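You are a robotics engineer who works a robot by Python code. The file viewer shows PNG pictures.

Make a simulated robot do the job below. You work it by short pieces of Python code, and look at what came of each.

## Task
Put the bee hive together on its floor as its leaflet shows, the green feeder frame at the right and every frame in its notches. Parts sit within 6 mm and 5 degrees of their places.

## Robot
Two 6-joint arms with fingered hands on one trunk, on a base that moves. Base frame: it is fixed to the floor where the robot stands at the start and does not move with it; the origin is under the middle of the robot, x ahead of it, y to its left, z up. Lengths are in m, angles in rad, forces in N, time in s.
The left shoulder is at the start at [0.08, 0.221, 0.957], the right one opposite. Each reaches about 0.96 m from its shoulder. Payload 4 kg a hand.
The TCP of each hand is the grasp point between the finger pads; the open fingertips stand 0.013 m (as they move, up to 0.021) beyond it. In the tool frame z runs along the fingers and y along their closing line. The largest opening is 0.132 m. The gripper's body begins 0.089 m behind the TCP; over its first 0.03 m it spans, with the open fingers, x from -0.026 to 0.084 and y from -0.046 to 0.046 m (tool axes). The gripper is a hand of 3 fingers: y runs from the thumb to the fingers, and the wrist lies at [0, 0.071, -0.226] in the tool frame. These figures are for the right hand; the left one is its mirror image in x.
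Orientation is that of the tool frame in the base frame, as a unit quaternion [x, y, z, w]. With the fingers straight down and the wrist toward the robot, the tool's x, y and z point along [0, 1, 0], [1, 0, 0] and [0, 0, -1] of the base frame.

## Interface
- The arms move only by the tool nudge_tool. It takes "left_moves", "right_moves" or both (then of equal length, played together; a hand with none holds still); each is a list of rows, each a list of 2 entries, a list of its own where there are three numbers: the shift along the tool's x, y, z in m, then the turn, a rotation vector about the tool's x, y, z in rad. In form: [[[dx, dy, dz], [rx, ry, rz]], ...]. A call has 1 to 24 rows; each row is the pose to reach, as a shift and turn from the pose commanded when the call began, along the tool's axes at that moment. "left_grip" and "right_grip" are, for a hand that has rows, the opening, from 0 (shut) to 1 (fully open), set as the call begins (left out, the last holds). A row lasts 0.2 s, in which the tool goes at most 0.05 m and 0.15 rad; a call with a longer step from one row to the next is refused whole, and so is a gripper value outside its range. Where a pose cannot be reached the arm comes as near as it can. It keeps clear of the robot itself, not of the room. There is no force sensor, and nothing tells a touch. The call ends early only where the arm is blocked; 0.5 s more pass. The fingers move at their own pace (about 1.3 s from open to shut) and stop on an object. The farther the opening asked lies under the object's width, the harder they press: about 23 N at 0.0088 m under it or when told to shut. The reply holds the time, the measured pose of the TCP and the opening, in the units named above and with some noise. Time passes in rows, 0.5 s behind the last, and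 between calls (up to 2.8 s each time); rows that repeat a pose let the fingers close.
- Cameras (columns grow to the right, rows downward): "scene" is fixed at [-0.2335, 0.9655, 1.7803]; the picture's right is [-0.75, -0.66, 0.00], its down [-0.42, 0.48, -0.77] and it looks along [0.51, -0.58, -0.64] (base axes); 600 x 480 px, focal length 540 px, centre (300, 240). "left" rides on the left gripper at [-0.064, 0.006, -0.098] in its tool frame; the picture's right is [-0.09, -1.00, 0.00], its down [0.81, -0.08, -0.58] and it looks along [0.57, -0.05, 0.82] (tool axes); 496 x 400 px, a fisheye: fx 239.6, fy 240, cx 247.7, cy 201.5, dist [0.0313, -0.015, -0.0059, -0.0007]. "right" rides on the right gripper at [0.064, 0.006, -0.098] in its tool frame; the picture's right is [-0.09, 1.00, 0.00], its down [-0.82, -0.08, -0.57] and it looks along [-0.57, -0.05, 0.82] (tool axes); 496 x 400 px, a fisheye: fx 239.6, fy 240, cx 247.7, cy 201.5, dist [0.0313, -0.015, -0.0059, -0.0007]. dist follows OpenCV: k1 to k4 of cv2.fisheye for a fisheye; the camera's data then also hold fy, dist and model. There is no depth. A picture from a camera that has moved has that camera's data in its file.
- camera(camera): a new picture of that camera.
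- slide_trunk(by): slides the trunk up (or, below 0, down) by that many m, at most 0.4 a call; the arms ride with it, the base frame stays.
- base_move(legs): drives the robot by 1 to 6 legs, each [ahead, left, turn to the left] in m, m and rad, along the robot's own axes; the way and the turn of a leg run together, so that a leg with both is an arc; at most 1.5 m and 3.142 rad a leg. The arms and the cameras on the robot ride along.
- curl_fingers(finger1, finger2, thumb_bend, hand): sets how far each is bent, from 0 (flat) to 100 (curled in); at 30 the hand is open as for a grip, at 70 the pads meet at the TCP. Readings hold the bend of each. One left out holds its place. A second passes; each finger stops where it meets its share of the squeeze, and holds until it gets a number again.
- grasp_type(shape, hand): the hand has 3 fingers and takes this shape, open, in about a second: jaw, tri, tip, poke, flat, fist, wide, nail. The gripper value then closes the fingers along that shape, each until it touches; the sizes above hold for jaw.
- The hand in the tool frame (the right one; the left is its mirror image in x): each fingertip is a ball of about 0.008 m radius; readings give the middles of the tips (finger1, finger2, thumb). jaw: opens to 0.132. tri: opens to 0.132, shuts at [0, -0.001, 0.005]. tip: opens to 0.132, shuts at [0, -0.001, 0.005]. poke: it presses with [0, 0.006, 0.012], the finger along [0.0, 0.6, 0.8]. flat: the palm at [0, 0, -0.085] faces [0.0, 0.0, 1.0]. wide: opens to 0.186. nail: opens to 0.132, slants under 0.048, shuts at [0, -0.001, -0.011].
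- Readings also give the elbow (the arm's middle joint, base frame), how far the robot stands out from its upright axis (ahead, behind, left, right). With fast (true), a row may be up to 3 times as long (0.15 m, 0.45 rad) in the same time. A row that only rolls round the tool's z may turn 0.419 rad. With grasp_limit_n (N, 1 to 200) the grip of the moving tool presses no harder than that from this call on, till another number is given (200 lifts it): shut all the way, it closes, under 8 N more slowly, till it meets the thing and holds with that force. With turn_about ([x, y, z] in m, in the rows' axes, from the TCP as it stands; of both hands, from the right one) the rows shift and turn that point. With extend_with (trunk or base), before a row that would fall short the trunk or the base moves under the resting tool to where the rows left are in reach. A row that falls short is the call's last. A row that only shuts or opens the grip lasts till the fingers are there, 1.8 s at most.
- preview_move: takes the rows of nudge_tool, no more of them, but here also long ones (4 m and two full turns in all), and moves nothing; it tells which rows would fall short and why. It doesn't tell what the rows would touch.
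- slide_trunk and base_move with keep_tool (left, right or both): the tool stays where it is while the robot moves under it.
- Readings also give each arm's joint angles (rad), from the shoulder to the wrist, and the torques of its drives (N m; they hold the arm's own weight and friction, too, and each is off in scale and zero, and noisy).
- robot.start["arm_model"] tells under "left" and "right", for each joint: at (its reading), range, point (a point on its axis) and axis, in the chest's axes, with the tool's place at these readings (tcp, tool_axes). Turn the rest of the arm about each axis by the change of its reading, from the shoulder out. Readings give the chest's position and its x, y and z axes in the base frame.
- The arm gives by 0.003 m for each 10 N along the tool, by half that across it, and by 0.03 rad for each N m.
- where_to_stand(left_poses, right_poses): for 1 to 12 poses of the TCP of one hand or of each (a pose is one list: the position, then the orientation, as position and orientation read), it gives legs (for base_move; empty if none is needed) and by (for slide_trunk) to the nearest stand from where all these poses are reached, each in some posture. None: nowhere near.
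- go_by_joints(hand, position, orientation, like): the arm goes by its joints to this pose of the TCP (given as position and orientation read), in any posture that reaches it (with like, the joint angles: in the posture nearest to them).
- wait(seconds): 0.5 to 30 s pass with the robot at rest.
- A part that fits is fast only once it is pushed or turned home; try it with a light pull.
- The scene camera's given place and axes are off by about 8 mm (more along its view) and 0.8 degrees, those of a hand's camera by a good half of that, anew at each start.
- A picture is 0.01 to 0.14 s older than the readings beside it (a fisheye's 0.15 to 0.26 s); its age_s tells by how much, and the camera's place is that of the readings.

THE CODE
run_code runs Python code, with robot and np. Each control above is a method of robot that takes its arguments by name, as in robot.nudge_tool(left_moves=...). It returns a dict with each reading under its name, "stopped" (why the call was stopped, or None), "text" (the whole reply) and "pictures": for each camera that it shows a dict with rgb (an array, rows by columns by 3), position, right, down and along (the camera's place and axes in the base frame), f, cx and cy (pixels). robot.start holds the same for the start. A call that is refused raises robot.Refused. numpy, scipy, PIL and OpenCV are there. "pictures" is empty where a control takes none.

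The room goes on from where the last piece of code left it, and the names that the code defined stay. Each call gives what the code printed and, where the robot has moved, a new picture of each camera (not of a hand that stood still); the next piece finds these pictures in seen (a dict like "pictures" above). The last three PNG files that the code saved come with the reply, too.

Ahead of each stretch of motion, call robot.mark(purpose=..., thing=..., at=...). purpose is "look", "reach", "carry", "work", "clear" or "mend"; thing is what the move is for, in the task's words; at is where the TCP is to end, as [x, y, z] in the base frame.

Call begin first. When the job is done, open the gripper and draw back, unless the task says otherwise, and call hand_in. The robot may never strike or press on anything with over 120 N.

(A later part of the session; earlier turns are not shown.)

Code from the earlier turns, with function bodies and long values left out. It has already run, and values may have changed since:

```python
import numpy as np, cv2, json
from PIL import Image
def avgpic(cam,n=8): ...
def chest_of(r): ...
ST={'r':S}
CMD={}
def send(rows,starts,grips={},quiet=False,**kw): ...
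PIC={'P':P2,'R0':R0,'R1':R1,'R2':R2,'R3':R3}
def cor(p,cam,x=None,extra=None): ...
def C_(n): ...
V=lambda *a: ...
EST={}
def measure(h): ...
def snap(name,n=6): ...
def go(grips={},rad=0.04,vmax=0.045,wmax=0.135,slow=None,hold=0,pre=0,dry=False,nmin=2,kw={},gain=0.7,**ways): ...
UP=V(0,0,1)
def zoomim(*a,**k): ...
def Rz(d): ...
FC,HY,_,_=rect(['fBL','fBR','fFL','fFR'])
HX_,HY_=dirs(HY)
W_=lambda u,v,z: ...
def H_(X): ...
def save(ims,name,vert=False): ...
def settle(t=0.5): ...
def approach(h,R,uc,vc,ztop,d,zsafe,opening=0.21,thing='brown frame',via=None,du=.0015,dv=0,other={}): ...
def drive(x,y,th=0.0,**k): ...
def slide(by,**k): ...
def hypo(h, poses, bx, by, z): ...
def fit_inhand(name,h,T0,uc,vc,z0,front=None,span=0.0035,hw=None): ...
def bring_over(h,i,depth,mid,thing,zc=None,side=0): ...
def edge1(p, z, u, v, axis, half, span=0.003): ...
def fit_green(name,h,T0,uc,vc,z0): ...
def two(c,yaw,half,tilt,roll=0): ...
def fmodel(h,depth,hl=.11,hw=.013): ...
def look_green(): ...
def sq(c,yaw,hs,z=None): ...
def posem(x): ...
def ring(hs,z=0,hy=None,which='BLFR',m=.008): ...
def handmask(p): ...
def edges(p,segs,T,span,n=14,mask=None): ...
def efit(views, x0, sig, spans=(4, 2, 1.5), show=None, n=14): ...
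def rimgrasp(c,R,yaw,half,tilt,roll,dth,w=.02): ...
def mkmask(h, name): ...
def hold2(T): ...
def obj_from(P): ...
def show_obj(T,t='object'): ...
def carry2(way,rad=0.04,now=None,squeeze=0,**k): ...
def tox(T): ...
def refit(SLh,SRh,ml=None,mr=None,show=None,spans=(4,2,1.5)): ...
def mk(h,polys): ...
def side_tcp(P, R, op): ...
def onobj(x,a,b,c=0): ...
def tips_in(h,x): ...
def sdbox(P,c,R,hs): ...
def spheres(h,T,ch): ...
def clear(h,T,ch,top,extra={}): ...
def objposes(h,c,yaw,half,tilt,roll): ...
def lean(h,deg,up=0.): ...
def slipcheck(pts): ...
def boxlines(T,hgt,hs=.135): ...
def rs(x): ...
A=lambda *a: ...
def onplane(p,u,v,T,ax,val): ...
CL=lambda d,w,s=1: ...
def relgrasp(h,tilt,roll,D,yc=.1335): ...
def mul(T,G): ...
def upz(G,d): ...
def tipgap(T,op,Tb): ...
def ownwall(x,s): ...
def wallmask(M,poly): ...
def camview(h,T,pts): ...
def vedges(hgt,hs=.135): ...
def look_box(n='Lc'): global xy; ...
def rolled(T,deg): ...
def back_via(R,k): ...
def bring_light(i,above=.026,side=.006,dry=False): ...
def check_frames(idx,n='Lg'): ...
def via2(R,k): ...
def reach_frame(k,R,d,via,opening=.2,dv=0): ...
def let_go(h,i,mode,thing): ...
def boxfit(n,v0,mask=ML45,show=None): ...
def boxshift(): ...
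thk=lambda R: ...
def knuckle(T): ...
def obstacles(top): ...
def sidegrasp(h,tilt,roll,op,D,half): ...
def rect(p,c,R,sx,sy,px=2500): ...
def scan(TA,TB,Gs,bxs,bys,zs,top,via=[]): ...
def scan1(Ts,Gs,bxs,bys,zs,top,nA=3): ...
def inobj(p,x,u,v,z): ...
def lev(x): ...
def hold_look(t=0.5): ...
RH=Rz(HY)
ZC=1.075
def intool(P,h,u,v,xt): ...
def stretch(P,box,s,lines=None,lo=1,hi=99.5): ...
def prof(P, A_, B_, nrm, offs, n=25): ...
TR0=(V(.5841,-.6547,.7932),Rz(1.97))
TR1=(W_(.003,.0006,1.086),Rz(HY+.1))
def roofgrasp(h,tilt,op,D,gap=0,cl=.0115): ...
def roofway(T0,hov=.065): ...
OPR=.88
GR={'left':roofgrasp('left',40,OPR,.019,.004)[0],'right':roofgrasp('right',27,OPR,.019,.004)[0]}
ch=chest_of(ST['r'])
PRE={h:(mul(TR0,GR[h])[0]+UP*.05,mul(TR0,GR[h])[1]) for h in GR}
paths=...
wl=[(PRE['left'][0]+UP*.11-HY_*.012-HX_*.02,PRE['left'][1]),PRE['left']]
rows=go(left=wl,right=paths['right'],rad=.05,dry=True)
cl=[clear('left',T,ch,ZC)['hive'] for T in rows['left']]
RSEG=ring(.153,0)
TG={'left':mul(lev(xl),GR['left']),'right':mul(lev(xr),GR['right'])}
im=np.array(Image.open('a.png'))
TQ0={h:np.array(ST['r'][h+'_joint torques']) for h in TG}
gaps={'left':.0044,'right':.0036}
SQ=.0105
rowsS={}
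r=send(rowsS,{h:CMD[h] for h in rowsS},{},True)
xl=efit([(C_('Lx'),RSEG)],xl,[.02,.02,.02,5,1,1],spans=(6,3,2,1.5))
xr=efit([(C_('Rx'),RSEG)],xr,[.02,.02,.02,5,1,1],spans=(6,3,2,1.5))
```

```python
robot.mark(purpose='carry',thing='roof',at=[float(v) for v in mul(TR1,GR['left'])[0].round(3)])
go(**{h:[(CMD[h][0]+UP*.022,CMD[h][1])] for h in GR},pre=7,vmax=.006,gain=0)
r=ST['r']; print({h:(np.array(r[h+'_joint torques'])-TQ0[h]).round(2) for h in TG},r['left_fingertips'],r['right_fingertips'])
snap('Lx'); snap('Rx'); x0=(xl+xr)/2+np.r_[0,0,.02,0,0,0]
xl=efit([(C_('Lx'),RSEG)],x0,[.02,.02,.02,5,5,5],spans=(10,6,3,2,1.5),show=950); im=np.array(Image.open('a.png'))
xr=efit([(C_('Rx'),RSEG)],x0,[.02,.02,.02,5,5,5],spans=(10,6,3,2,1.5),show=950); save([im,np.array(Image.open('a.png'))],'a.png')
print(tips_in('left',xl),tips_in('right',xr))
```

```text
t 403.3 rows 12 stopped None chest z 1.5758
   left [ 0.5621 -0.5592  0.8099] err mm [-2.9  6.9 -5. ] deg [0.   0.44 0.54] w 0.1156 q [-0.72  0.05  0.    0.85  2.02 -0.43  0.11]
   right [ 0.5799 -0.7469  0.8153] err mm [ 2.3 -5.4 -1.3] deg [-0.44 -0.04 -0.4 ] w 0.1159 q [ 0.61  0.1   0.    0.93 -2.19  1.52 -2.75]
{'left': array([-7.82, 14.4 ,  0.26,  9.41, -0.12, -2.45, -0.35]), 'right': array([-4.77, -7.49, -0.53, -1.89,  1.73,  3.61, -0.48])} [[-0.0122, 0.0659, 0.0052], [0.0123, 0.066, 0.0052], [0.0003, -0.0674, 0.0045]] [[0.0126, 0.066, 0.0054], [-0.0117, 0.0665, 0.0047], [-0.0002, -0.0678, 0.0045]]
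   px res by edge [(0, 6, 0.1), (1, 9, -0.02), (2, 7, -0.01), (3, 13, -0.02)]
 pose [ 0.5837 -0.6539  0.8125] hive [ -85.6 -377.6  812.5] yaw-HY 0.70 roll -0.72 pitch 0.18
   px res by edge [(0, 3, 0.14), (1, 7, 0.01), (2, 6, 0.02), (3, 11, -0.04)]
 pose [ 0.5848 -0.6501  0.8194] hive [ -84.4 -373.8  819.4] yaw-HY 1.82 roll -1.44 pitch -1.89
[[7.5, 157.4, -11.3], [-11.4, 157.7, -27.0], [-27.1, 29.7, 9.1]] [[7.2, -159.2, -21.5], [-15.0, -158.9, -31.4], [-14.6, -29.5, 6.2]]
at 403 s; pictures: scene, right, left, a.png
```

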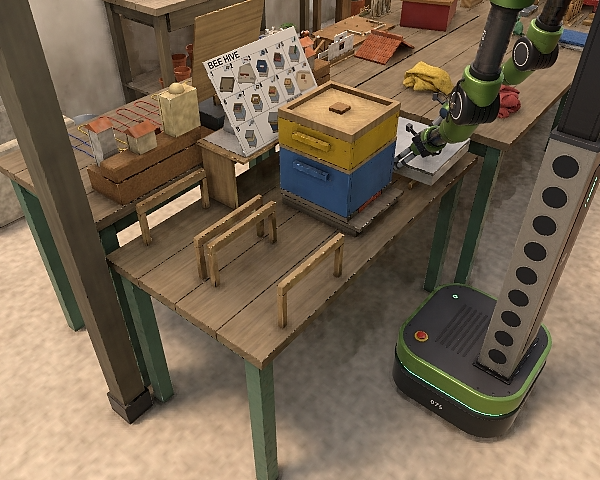

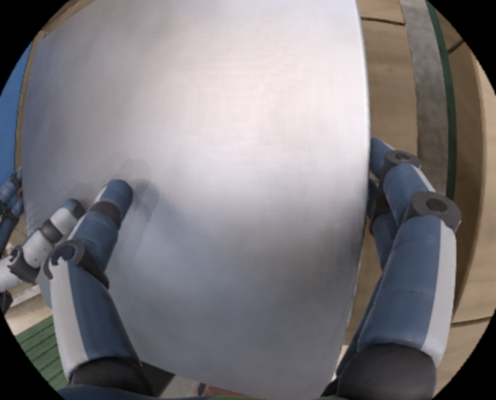

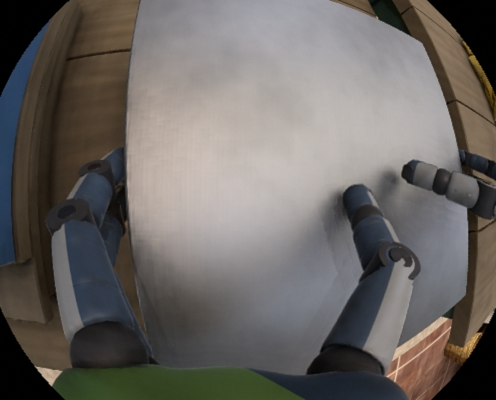

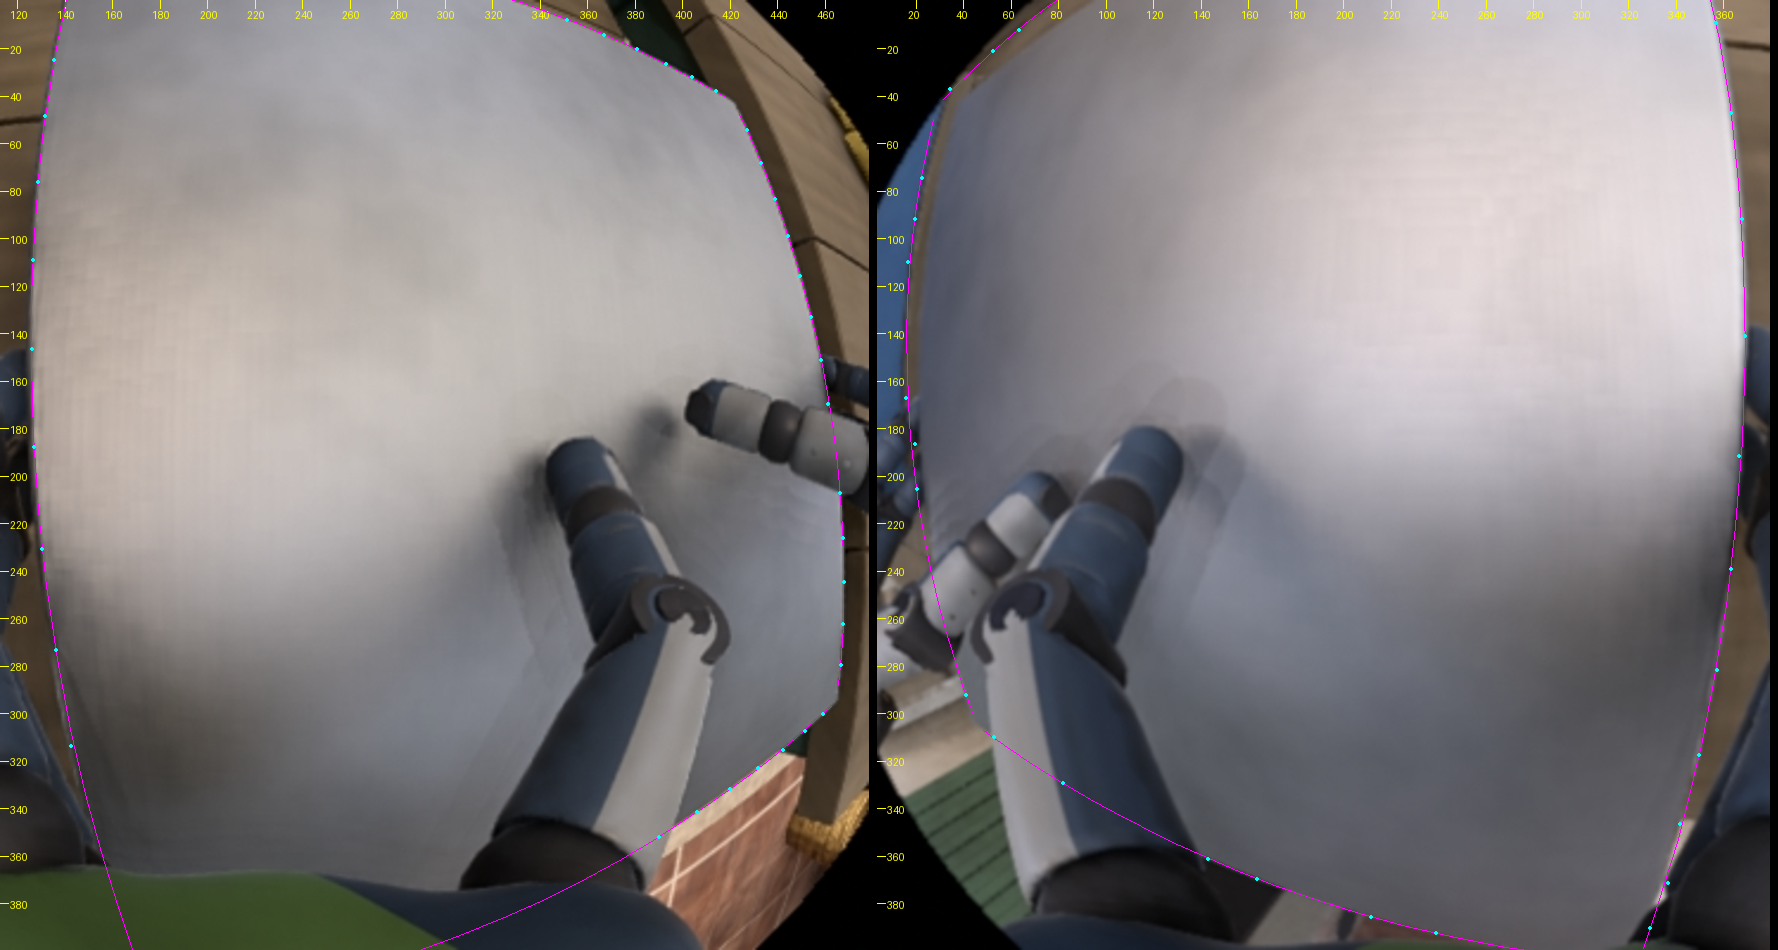

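```python
xr=efit([(C_('Rx'),RSEG)],xl+np.r_[.001,.001,0,0,0,0],[.02,.02,.02,5,5,5],spans=(3,2,1.5),show=950)
print(tips_in('left',xl),tips_in('right',xr))
hold2({'left':posem(xl),'right':posem(xr)})
xm=(xl+xr)/2; now=posem(xm)
def roofway(T0,hov): return [(V(T0[0][0],T0[0][1],.975),HY),(V(.668,-.632,1.13),HY),(V(.665,-.50,1.158),HY),(TR1[0]+UP*(hov+.008)-HY_*.03,HY+.1),(TR1[0]+UP*hov,HY+.1)]
way=roofway(now,.060)
rows=carry2(way,rad=.07,now=now,vmax=0.036,gain=0,dry=True)
ch=chest_of(ST['r'])
for i in range(len(rows['left'])):
    T=obj_from({h:rows[h][i] for h in rows}); c=clear('left',rows['left'][i],ch,ZC); p_,R_=rows['left'][i]
    k=np.array([p_+R_@V(sx,y,z) for sx in (-.012,.012) for y,z in ((.066,.005),(.072,-.02),(.07,-.05))]); dk=min((sdbox(k,*o)-.012).min() for o in list(obstacles(ZC).values())[:2])
    print(i,(H_(T[0])*1000).round(0),'side gap %.0f, bottom over rim %.0f'%(-(H_(T[0])[1]+.288)*1000,(T[0][2]-.05-ZC)*1000),'knuckle %.3f'%dk,c['hive'],c['cleat'],c['m'],clear('right',rows['right'][i],ch,ZC)['m'])
```

```text
px res by edge [(0, 4, -0.05), (1, 12, -0.02), (2, 6, 0.01), (3, 11, -0.1)]
 pose [ 0.5845 -0.652   0.8132] hive [ -84.8 -375.7  813.2] yaw-HY 1.30 roll -0.99 pitch 0.37
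[[7.5, 157.4, -11.3], [-11.4, 157.7, -27.0], [-27.1, 29.7, 9.1]] [[9.7, -157.5, -13.7], [-12.1, -157.5, -24.4], [-14.2, -27.8, 12.1]]
 check left min margin 0.18 at 21/22 lowest elbow [ 0.1985 -0.2383  1.1996]
 check right min margin 0.14 at 9/22 lowest elbow [ 0.2095 -0.6833  1.1986]
rows 22 every row is in reach
0 [ -84. -378.  830.] side gap 90, bottom over rim -295 knuckle 0.061 0.037 0.107 0.92 0.3
1 [ -84. -378.  855.] side gap 90, bottom over rim -270 knuckle 0.061 0.036 0.099 1.07 0.37
2 [ -84. -378.  888.] side gap 90, bottom over rim -237 knuckle 0.061 0.036 0.095 1.06 0.33
3 [ -84. -378.  922.] side gap 90, bottom over rim -203 knuckle 0.060 0.035 0.096 1.02 0.28
4 [ -81. -377.  955.] side gap 89, bottom over rim -170 knuckle 0.060 0.036 0.103 1.0 0.23
5 [ -73. -375.  987.] side gap 87, bottom over rim -138 knuckle 0.051 0.044 0.104 0.91 0.2
6 [ -61. -373. 1019.] side gap 85, bottom over rim -106 knuckle 0.046 0.058 0.108 0.82 0.17
7 [ -46. -370. 1048.] side gap 82, bottom over rim -77 knuckle 0.045 0.075 0.117 0.76 0.15
8 [ -30. -366. 1078.] side gap 78, bottom over rim -47 knuckle 0.051 0.092 0.131 0.71 0.14
9 [ -15. -357. 1106.] side gap 69, bottom over rim -19 knuckle 0.051 0.108 0.146 0.65 0.14
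10 [  -4. -336. 1130.] side gap 48, bottom over rim 5 knuckle 0.046 0.115 0.158 0.59 0.16
11 [   0. -306. 1144.] side gap 18, bottom over rim 19 knuckle 0.036 0.116 0.164 0.54 0.2
12 [   1. -273. 1151.] side gap -15, bottom over rim 26 knuckle 0.039 0.117 0.169 0.49 0.25
13 [   1. -240. 1156.] side gap -48, bottom over rim 31 knuckle 0.044 0.121 0.174 0.46 0.31
14 [   2. -207. 1159.] side gap -81, bottom over rim 34 knuckle 0.047 0.123 0.177 0.44 0.38
15 [   2. -173. 1160.] side gap -115, bottom over rim 35 knuckle 0.048 0.124 0.178 0.43 0.44
16 [   3. -139. 1160.] side gap -149, bottom over rim 35 knuckle 0.047 0.124 0.177 0.44 0.51
17 [   3. -106. 1159.] side gap -182, bottom over rim 34 knuckle 0.047 0.123 0.176 0.41 0.53
18 [   3.  -72. 1158.] side gap -216, bottom over rim 33 knuckle 0.046 0.123 0.176 0.33 0.53
19 [   4.  -39. 1157.] side gap -249, bottom over rim 32 knuckle 0.044 0.121 0.174 0.26 0.48
20 [   4.  -14. 1153.] side gap -274, bottom over rim 28 knuckle 0.041 0.117 0.17 0.21 0.45
21 [   4.   -0. 1149.] side gap -288, bottom over rim 24 knuckle 0.040 0.114 0.167 0.18 0.43
at 403 s; pictures: scene, a.png
```

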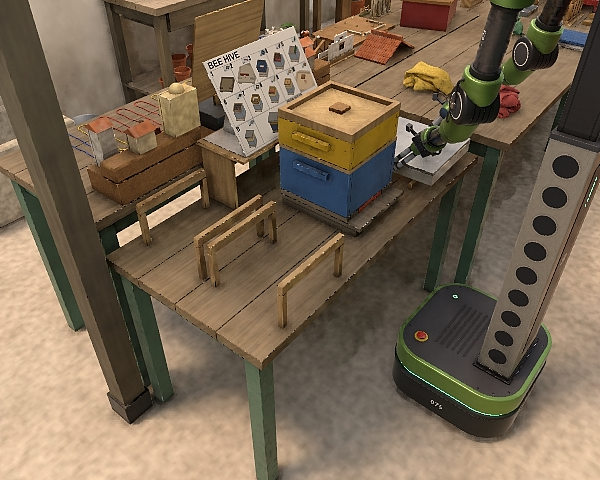

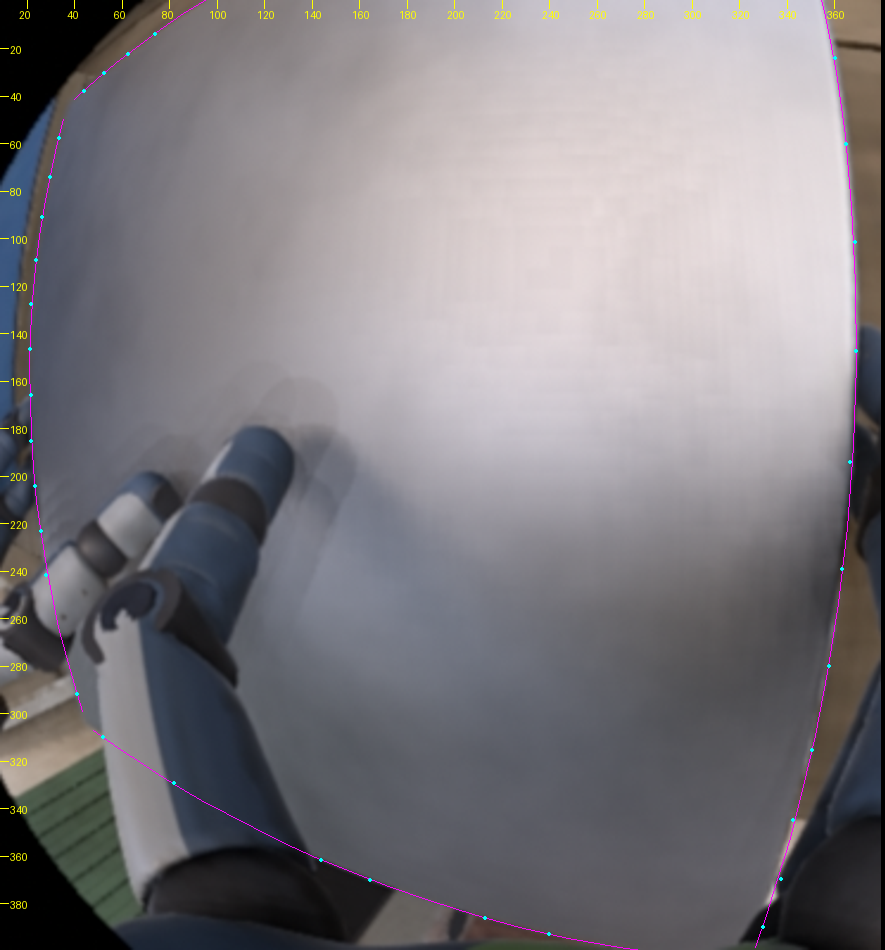

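```python
xm2=xm.copy(); xm2[3]=HY+.1+(xm[3]-HY-.1)*.6; xm2[4]*=.55; xm2[5]*=.5; xm2[2]+=.001
carry2(way,rad=.07,now=posem(xm2),vmax=0.035,gain=0)
hold_look()
snap('Lx'); snap('Rx'); x0=tox(obj_from(EST)); x0[3]=HY
xl=efit([(C_('Lx'),RSEG)],x0,[.02,.02,.02,5,5,5],spans=(5,3,2,1.5),show=950); im=np.array(Image.open('a.png'))
xr=efit([(C_('Rx'),RSEG)],x0,[.02,.02,.02,5,5,5],spans=(5,3,2,1.5),show=950); save([im,np.array(Image.open('a.png'))],'a.png')
print(tips_in('left',xl),tips_in('right',xr))
```

```text
t 408.3 rows 22 stopped None chest z 1.5751
   left [ 0.6411 -0.1781  1.1446] err mm [-0.3  7.9 -3.1] deg [0.04 0.13 0.65] w 0.1164 q [ 0.52 -0.03  0.    1.99  1.19 -1.82  1.1 ]
   right [ 0.6544 -0.3667  1.1419] err mm [ 2.1 -5.1 -6.1] deg [-0.94  0.44 -0.56] w 0.1151 q [-0.46  0.12  0.    1.91 -2.44  1.27 -1.3 ]
   object [ 0.6613 -0.2725  1.1437] hive [   4.7    1.  1143.7] yaw-HY -0.08 roll 1.36 pitch 0.31
left [0.641, -0.178, 1.1446] 0.1164 [35.0, 35.0, 35.0] [[-0.0122, 0.0659, 0.0052], [0.0123, 0.066, 0.0052], [0.0003, -0.0674, 0.0045]] [-16.01, 10.93, 0.03, 9.46, 5.75, -1.15, -0.75]
right [0.6544, -0.3674, 1.1409] 0.115 [35.0, 35.0, 35.0] [[0.0126, 0.066, 0.0054], [-0.0121, 0.067, 0.0045], [-0.0002, -0.0678, 0.0045]] [-7.97, 21.06, -0.06, 9.78, 3.95, -2.35, -0.4]
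   px res by edge [(0, 6, 0.07), (1, 8, 0.03), (2, 6, -0.03), (3, 13, -0.01)]
 pose [ 0.6593 -0.2749  1.1466] hive [   2.6   -1.3 1146.6] yaw-HY -0.44 roll 2.62 pitch -1.02
   px res by edge [(0, 2, -0.11), (1, 12, -0.01), (2, 6, 0.04), (3, 10, 0.04)]
 pose [ 0.6613 -0.2718  1.1438] hive [   4.7    1.7 1143.8] yaw-HY 0.02 roll 0.86 pitch -0.63
[[8.1, 158.9, -19.0], [-11.0, 158.3, -34.4], [-24.7, 32.0, 8.1]] [[9.9, -157.3, -13.1], [-12.5, -158.4, -23.4], [-14.8, -27.0, 9.1]]
at 409 s; pictures: scene, right, left, a.png
```

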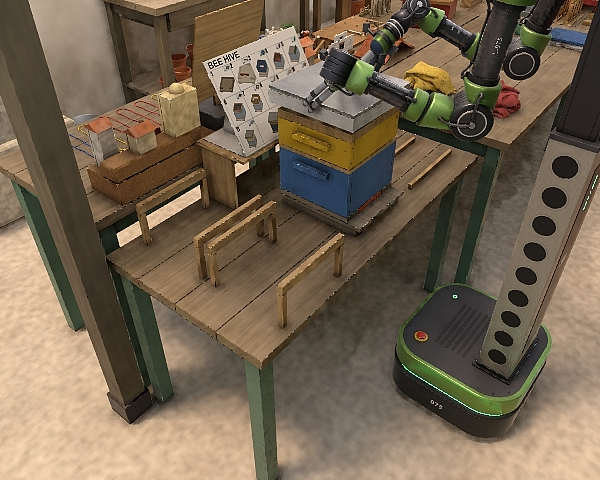

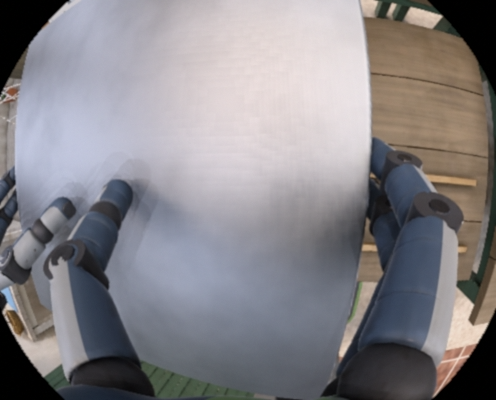

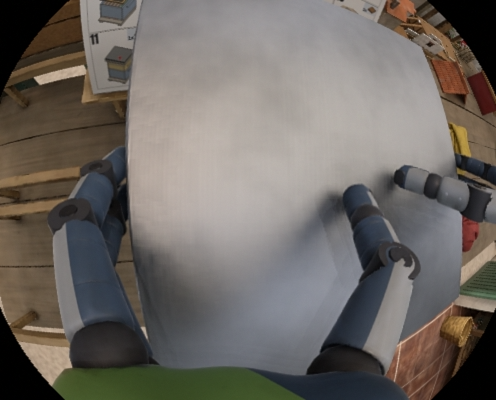

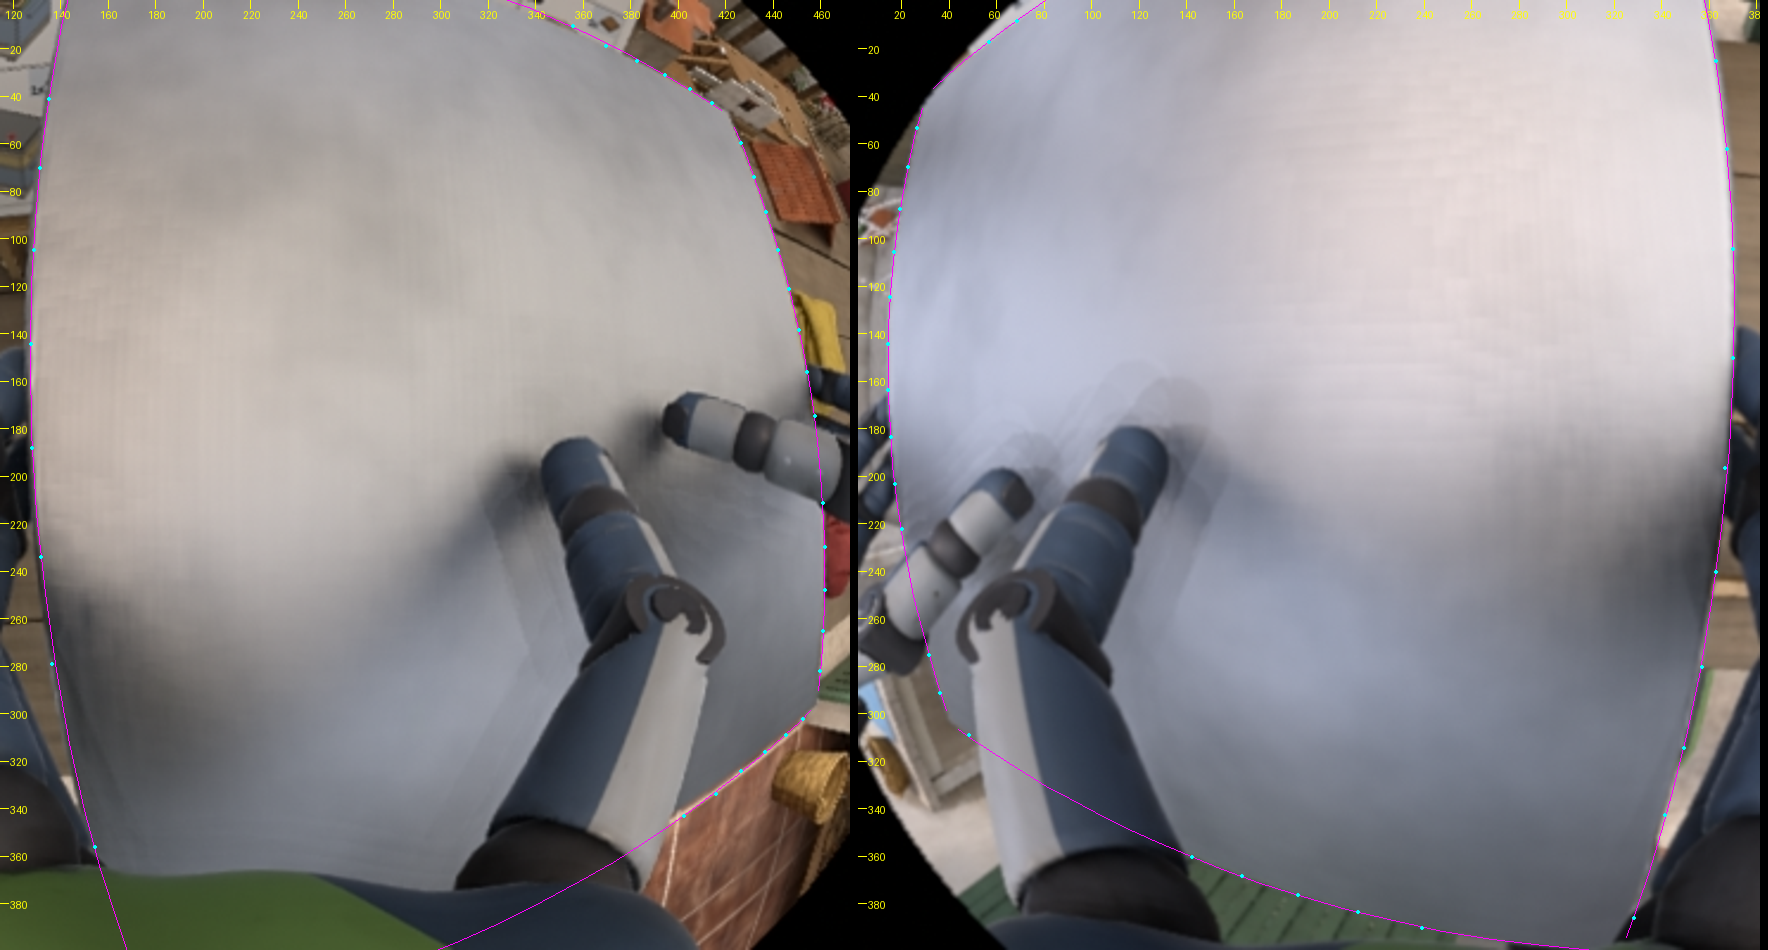

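```python
PIC['S409']=S=cor(avgpic('scene',20),'scene')
xl=efit([(C_('Lx'),RSEG)],xr,[.02,.02,.02,5,5,5],spans=(1.5,1.2)); print(tips_in('left',xl))
xj=efit([(C_('Lx'),ring(.153,0,which='BFR')),(C_('Rx'),RSEG)],xr,[.02,.02,.02,5,5,5],spans=(3,2,1.5)); print(tips_in('left',xj),tips_in('right',xj))
c,R=posem(xj)
L=[(c+R@a,c+R@b) for a,b in ring(.153,0,m=0)+ring(.152,-.05,which='LF',m=0)]
cb=W_(.0034,.0007,1.0745); L+=[(cb+RH@a,cb+RH@b) for a,b in ring(.135,-.027,which='LF',m=0)]
for sx,sy in ((1,1),(-1,1),(-1,-1)): L.append((cb+RH@V(sx*.135,sy*.135,0),cb+RH@V(sx*.135,sy*.135,-.08)))
save([zoomim(S,260,55,415,165,6.3,'',lines=L,grid=20),zoomim(S,260,55,415,165,6.3,'',grid=20)],'a.png')
L=[(c+R@a,c+R@b) for a,b in ring(.153,0,m=0)]
save([zoomim(C_('Lx'),110,40,170,300,3.6,'',lines=L,grid=20),zoomim(C_('Lx'),110,40,170,300,3.6,'',grid=20),zoomim(C_('Lx'),400,40,480,300,3.6,'',lines=L,grid=20),zoomim(C_('Rx'),0,40,60,300,3.6,'',lines=L,grid=20),zoomim(C_('Rx'),340,40,400,300,3.6,'',lines=L,grid=20)],'b.png')
```

```text
px res by edge [(0, 6, 0.09), (1, 4, 0.1), (2, 6, -0.08), (3, 13, -0.08)]
 pose [ 0.6591 -0.2725  1.1436] hive [   2.4    1.1 1143.6] yaw-HY -0.34 roll 1.12 pitch -1.07
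[[8.6, 157.1, -11.9], [-10.5, 156.8, -27.3], [-24.5, 29.5, 12.0]]
   px res by edge [(0, 6, 0.05), (1, 6, -0.17), (2, 13, -0.02)]
   px res by edge [(0, 2, -0.14), (1, 12, -0.05), (2, 7, 0.14), (3, 9, 0.15)]
 pose [ 0.6597 -0.2717  1.1435] hive [   3.1    1.9 1143.5] yaw-HY -0.46 roll 0.96 pitch -0.94
[[7.6, 156.3, -11.2], [-11.4, 156.1, -26.7], [-25.2, 28.6, 12.2]] [[12.8, -157.4, -12.6], [-9.7, -158.7, -22.7], [-12.9, -27.4, 9.5]]
at 409 s; pictures: a.png, b.png
```

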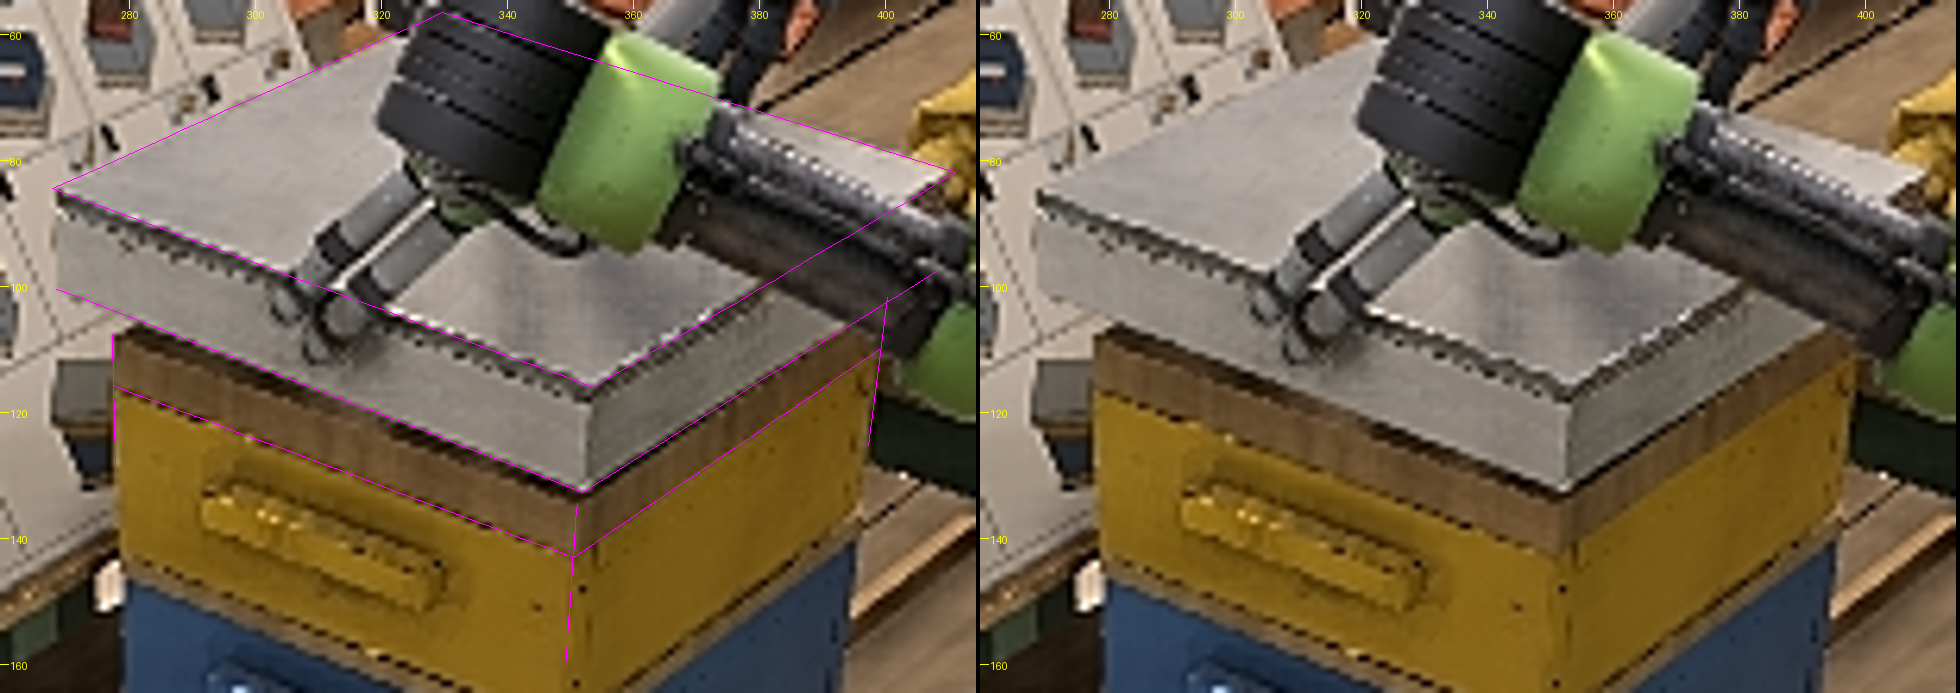

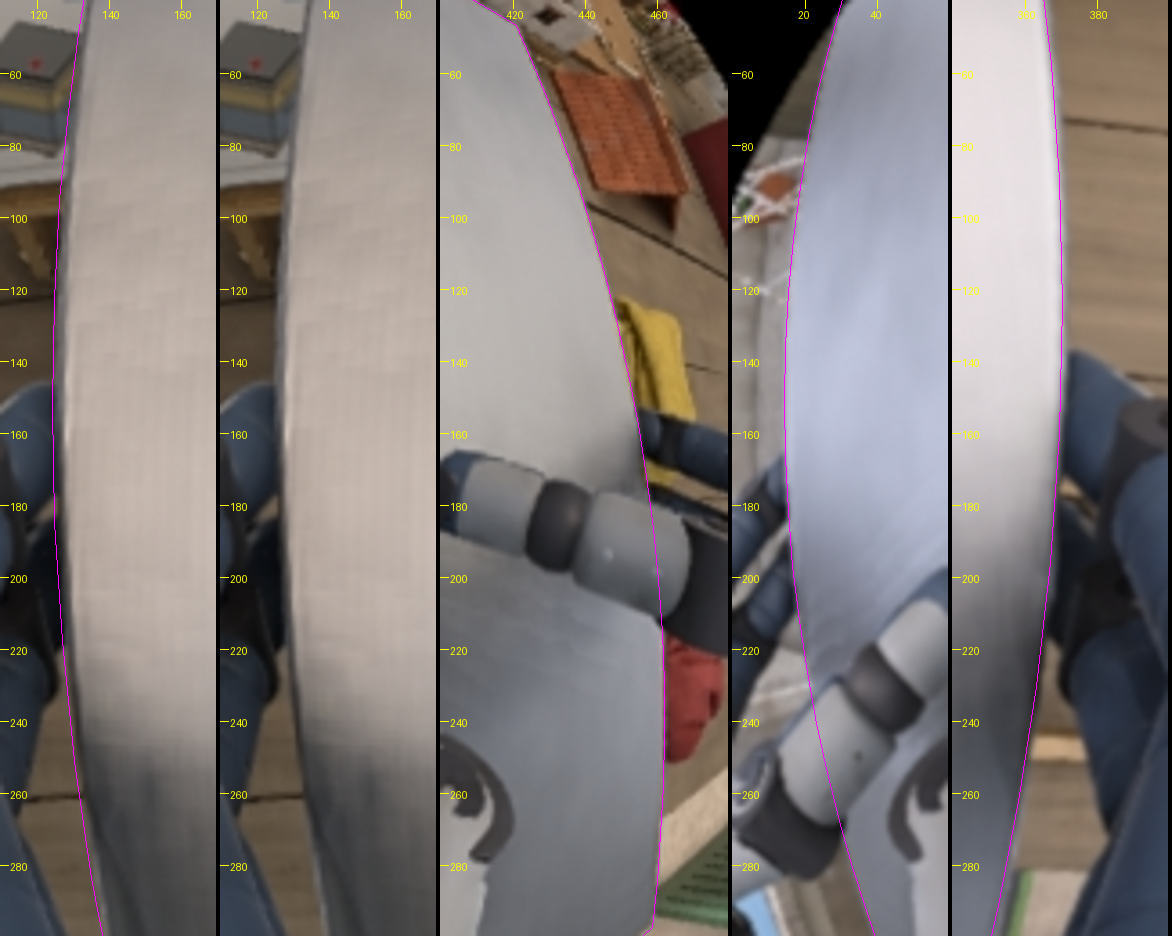

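```python
xm=(xl+xr)/2; print(xm)
tgt=W_(.0033,.0007,1.112)
carry2([(tgt+UP*.022,HY+.1),(tgt,HY+.1)],rad=.006,now=posem(xm),vmax=0.005,gain=0)
r=ST['r']; print(r['left_joint torques'],r['right_joint torques'])
snap('Lx'); snap('Rx'); x0=np.r_[tgt,HY+.1,0,0]
xl=efit([(C_('Lx'),RSEG)],x0,[.02,.02,.02,5,5,5],spans=(3,2,1.2))
xr=efit([(C_('Rx'),RSEG)],x0,[.02,.02,.02,5,5,5],spans=(3,2,1.2))
xj=efit([(C_('Lx'),ring(.153,0,which='BFR')),(C_('Rx'),RSEG)],x0,[.02,.02,.02,5,5,5],spans=(3,2,1.5))
print(tips_in('left',xl),tips_in('right',xr))
S=cor(avgpic('scene',20),'scene'); c,R=posem(xj)
L=[(c+R@a,c+R@b) for a,b in ring(.153,0,m=0)+ring(.152,-.05,which='LF',m=0)]
L+=[(cb+RH@a,cb+RH@b) for a,b in ring(.135,-.027,which='LF',m=0)]
for sx,sy in ((1,1),(-1,1),(-1,-1)): L.append((cb+RH@V(sx*.135,sy*.135,0),cb+RH@V(sx*.135,sy*.135,-.08)))
save([zoomim(S,260,65,415,175,6.3,'',lines=L,grid=20),zoomim(S,260,65,415,175,6.3,'',grid=20)],'a.png')
```

```text
[ 0.6602 -0.2722  1.1437  1.7571  0.9902 -0.8531]
t 411.1 rows 8 stopped None chest z 1.5751
   left [ 0.6404 -0.1786  1.1105] err mm [-0.4  8.1 -4.2] deg [0.3  0.14 0.61] w 0.1164 q [ 0.52 -0.04  0.    1.91  1.18 -1.78  1.03]
   right [ 0.6538 -0.3665  1.112 ] err mm [ 1.3 -4.3 -6. ] deg [-0.87  0.43 -0.52] w 0.1157 q [-0.47  0.1   0.    1.85 -2.44  1.23 -1.34]
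   object [ 0.6607 -0.2726  1.1115] hive [   4.1    0.9 1111.5] yaw-HY -0.05 roll 0.07 pitch 1.13
[-15.95, 9.39, 0.39, 9.43, 5.76, -1.53, -0.73] [-8.99, 20.89, -0.44, 9.93, 4.05, -2.22, -0.35]
   px res by edge [(0, 6, 0.04), (1, 8, -0.01), (2, 6, -0.06), (3, 13, -0.05)]
 pose [ 0.6604 -0.2735  1.1109] hive [   3.7    0.  1110.9] yaw-HY -0.31 roll -0.09 pitch 0.18
   px res by edge [(0, 2, 0.25), (1, 13, -0.03), (2, 7, -0.05), (3, 11, -0.01)]
 pose [ 0.6612 -0.2713  1.111 ] hive [   4.6    2.3 1111. ] yaw-HY -0.06 roll -0.47 pitch 0.39
   px res by edge [(0, 6, -0.25), (1, 6, 0.15), (2, 13, 0.11)]
   px res by edge [(0, 2, 0.27), (1, 13, -0.07), (2, 7, -0.04), (3, 11, 0.02)]
 pose [ 0.6606 -0.2714  1.1108] hive [   4.     2.2 1110.8] yaw-HY -0.22 roll -0.38 pitch 0.28
[[6.0, 158.9, -11.8], [-12.2, 158.3, -26.2], [-26.1, 29.5, 11.4]] [[9.9, -157.9, -12.8], [-12.5, -159.1, -23.2], [-15.6, -28.0, 10.2]]
at 411 s; pictures: scene, right, left, a.png
```

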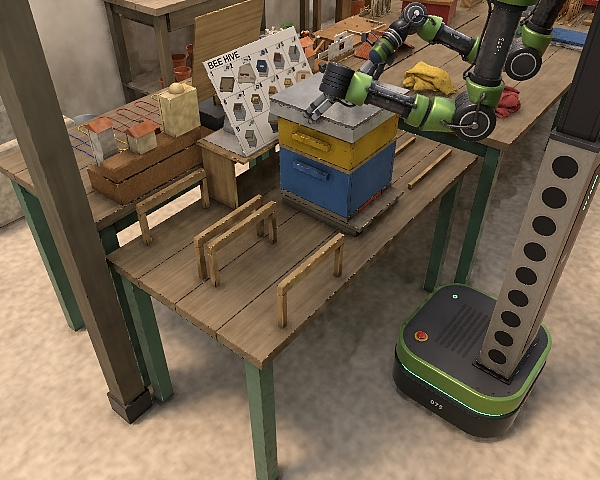

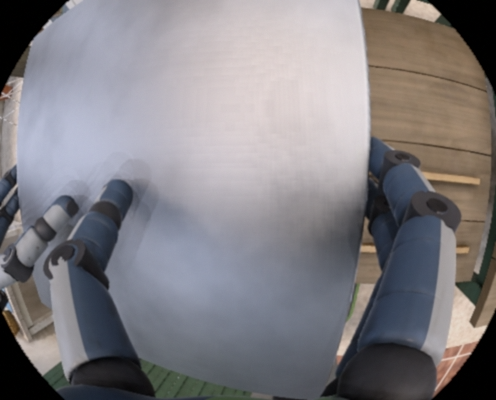

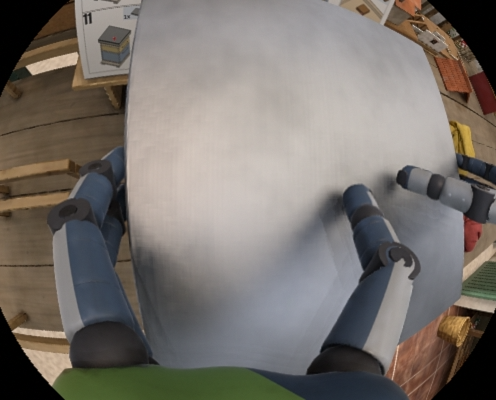

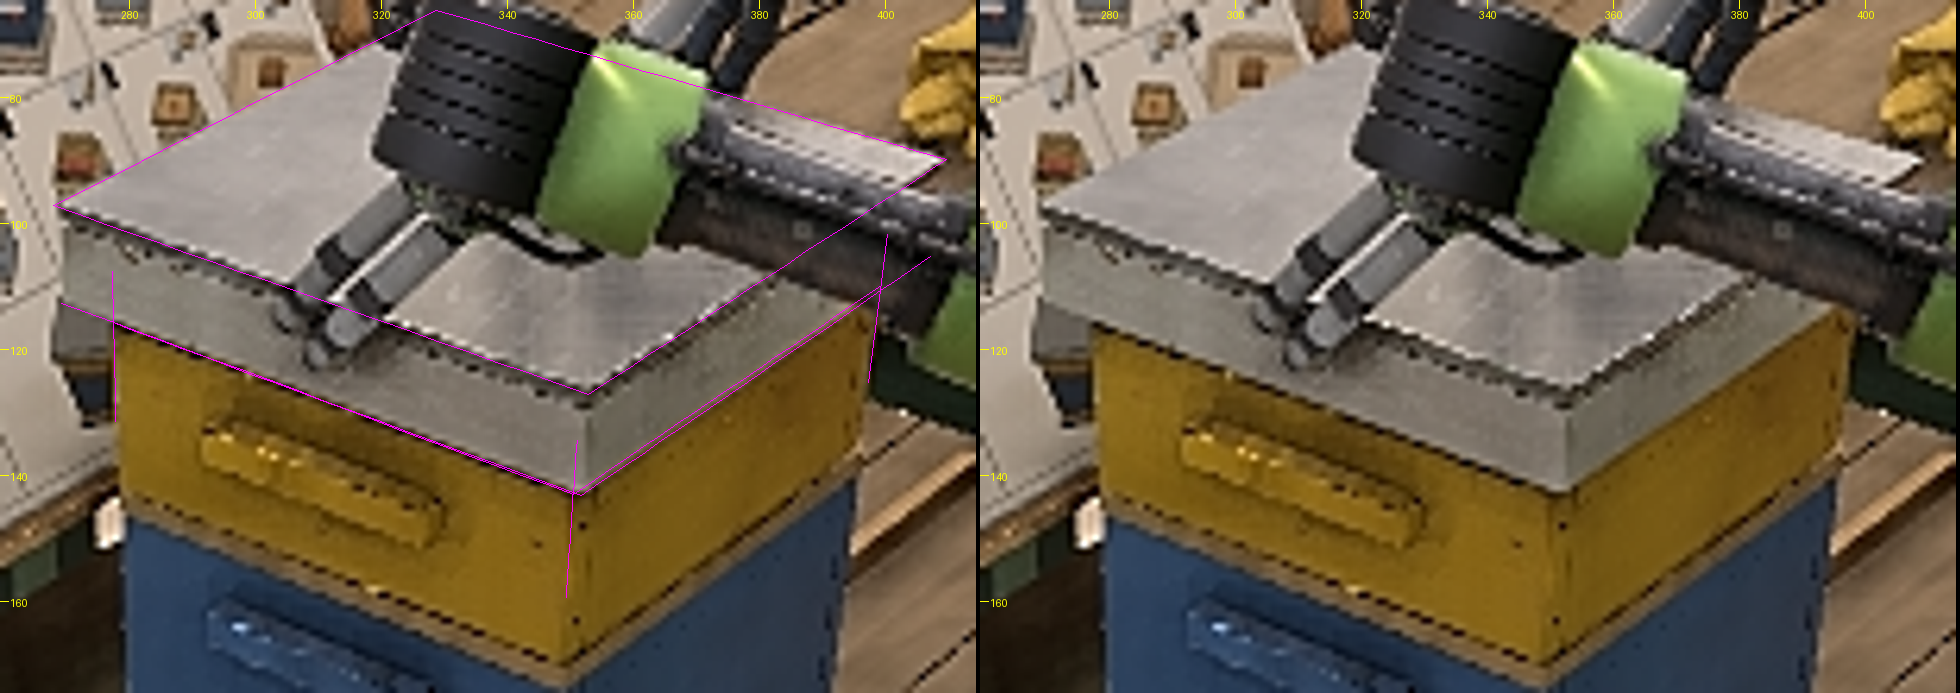

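```python
xm=(xl+xr)/2; xm[4]*=.7; xm[5]*=.5
tgt=W_(.003,.0005,1.082)
carry2([(tgt+UP*.02,HY+.05),(tgt,HY+.05)],rad=.006,now=posem(xm),vmax=0.005,gain=0)
r=ST['r']; print(r['left_joint torques'],r['right_joint torques'])
snap('Lx'); snap('Rx'); x0=np.r_[tgt+UP*.002,HY+.1,0,0]
xl=efit([(C_('Lx'),RSEG)],x0,[.02,.02,.02,5,5,5],spans=(3,2,1.2))
xr=efit([(C_('Rx'),RSEG)],x0,[.02,.02,.02,5,5,5],spans=(3,2,1.2))
xj=efit([(C_('Lx'),ring(.153,0,which='BFR')),(C_('Rx'),RSEG)],x0,[.02,.02,.02,5,5,5],spans=(3,2,1.5))
print(tips_in('left',xl),tips_in('right',xr))
S=cor(avgpic('scene',20),'scene'); c,R=posem(xj); PIC['S413']=S
L=[(c+R@a,c+R@b) for a,b in ring(.153,0,m=0)+ring(.152,-.05,which='LF',m=0)]
for sx,sy in ((1,1),(-1,1),(-1,-1)): L.append((cb+RH@V(sx*.135,sy*.135,-.05),cb+RH@V(sx*.135,sy*.135,-.11)))
save([zoomim(S,260,65,415,175,6.3,'',lines=L,grid=20),zoomim(S,260,65,415,175,6.3,'',grid=20)],'a.png')
```

```text
t 413.1 rows 7 stopped None chest z 1.5744
   left [ 0.6397 -0.1788  1.0831] err mm [ 0.4  8.7 -2.9] deg [0.26 0.08 0.67] w 0.1158 q [ 0.52 -0.06  0.    1.85  1.16 -1.74  0.96]
   right [ 0.6529 -0.3683  1.085 ] err mm [ 1.2 -5.4 -3.7] deg [-0.76  0.3  -0.76] w 0.1157 q [-0.46  0.08  0.    1.79 -2.41  1.16 -1.41]
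   object [ 0.6599 -0.2737  1.0844] hive [   3.2   -0.1 1084.4] yaw-HY -0.14 roll -0.07 pitch 0.87
[-15.74, 7.52, 0.23, 6.88, 4.79, -1.79, -0.54] [-8.28, 19.19, -0.36, 8.87, 3.67, -1.31, -0.05]
   px res by edge [(0, 6, 0.06), (1, 6, 0.02), (2, 6, -0.05), (3, 14, -0.01)]
 pose [ 0.6578 -0.2739  1.0832] hive [   1.1   -0.3 1083.2] yaw-HY -0.02 roll 0.17 pitch -0.33
   px res by edge [(0, 1, -0.26), (1, 12, -0.1), (2, 7, 0.02), (3, 11, -0.02)]
 pose [ 0.66   -0.2729  1.0845] hive [   3.3    0.7 1084.5] yaw-HY 0.13 roll -0.31 pitch 0.13
   px res by edge [(0, 6, 0.03), (1, 5, 0.09), (2, 13, -0.05)]
   px res by edge [(0, 2, 0.65), (1, 12, 0.03), (2, 7, -0.73), (3, 11, 0.0)]
 pose [ 0.6584 -0.2734  1.0835] hive [   1.8    0.2 1083.5] yaw-HY 0.03 roll 0.22 pitch -0.10
[[8.2, 157.1, -10.7], [-10.2, 156.8, -26.1], [-23.8, 29.8, 11.5]] [[9.7, -158.1, -13.0], [-12.7, -159.1, -23.4], [-15.5, -28.1, 10.3]]
at 413 s; pictures: scene, right, left, a.png
```

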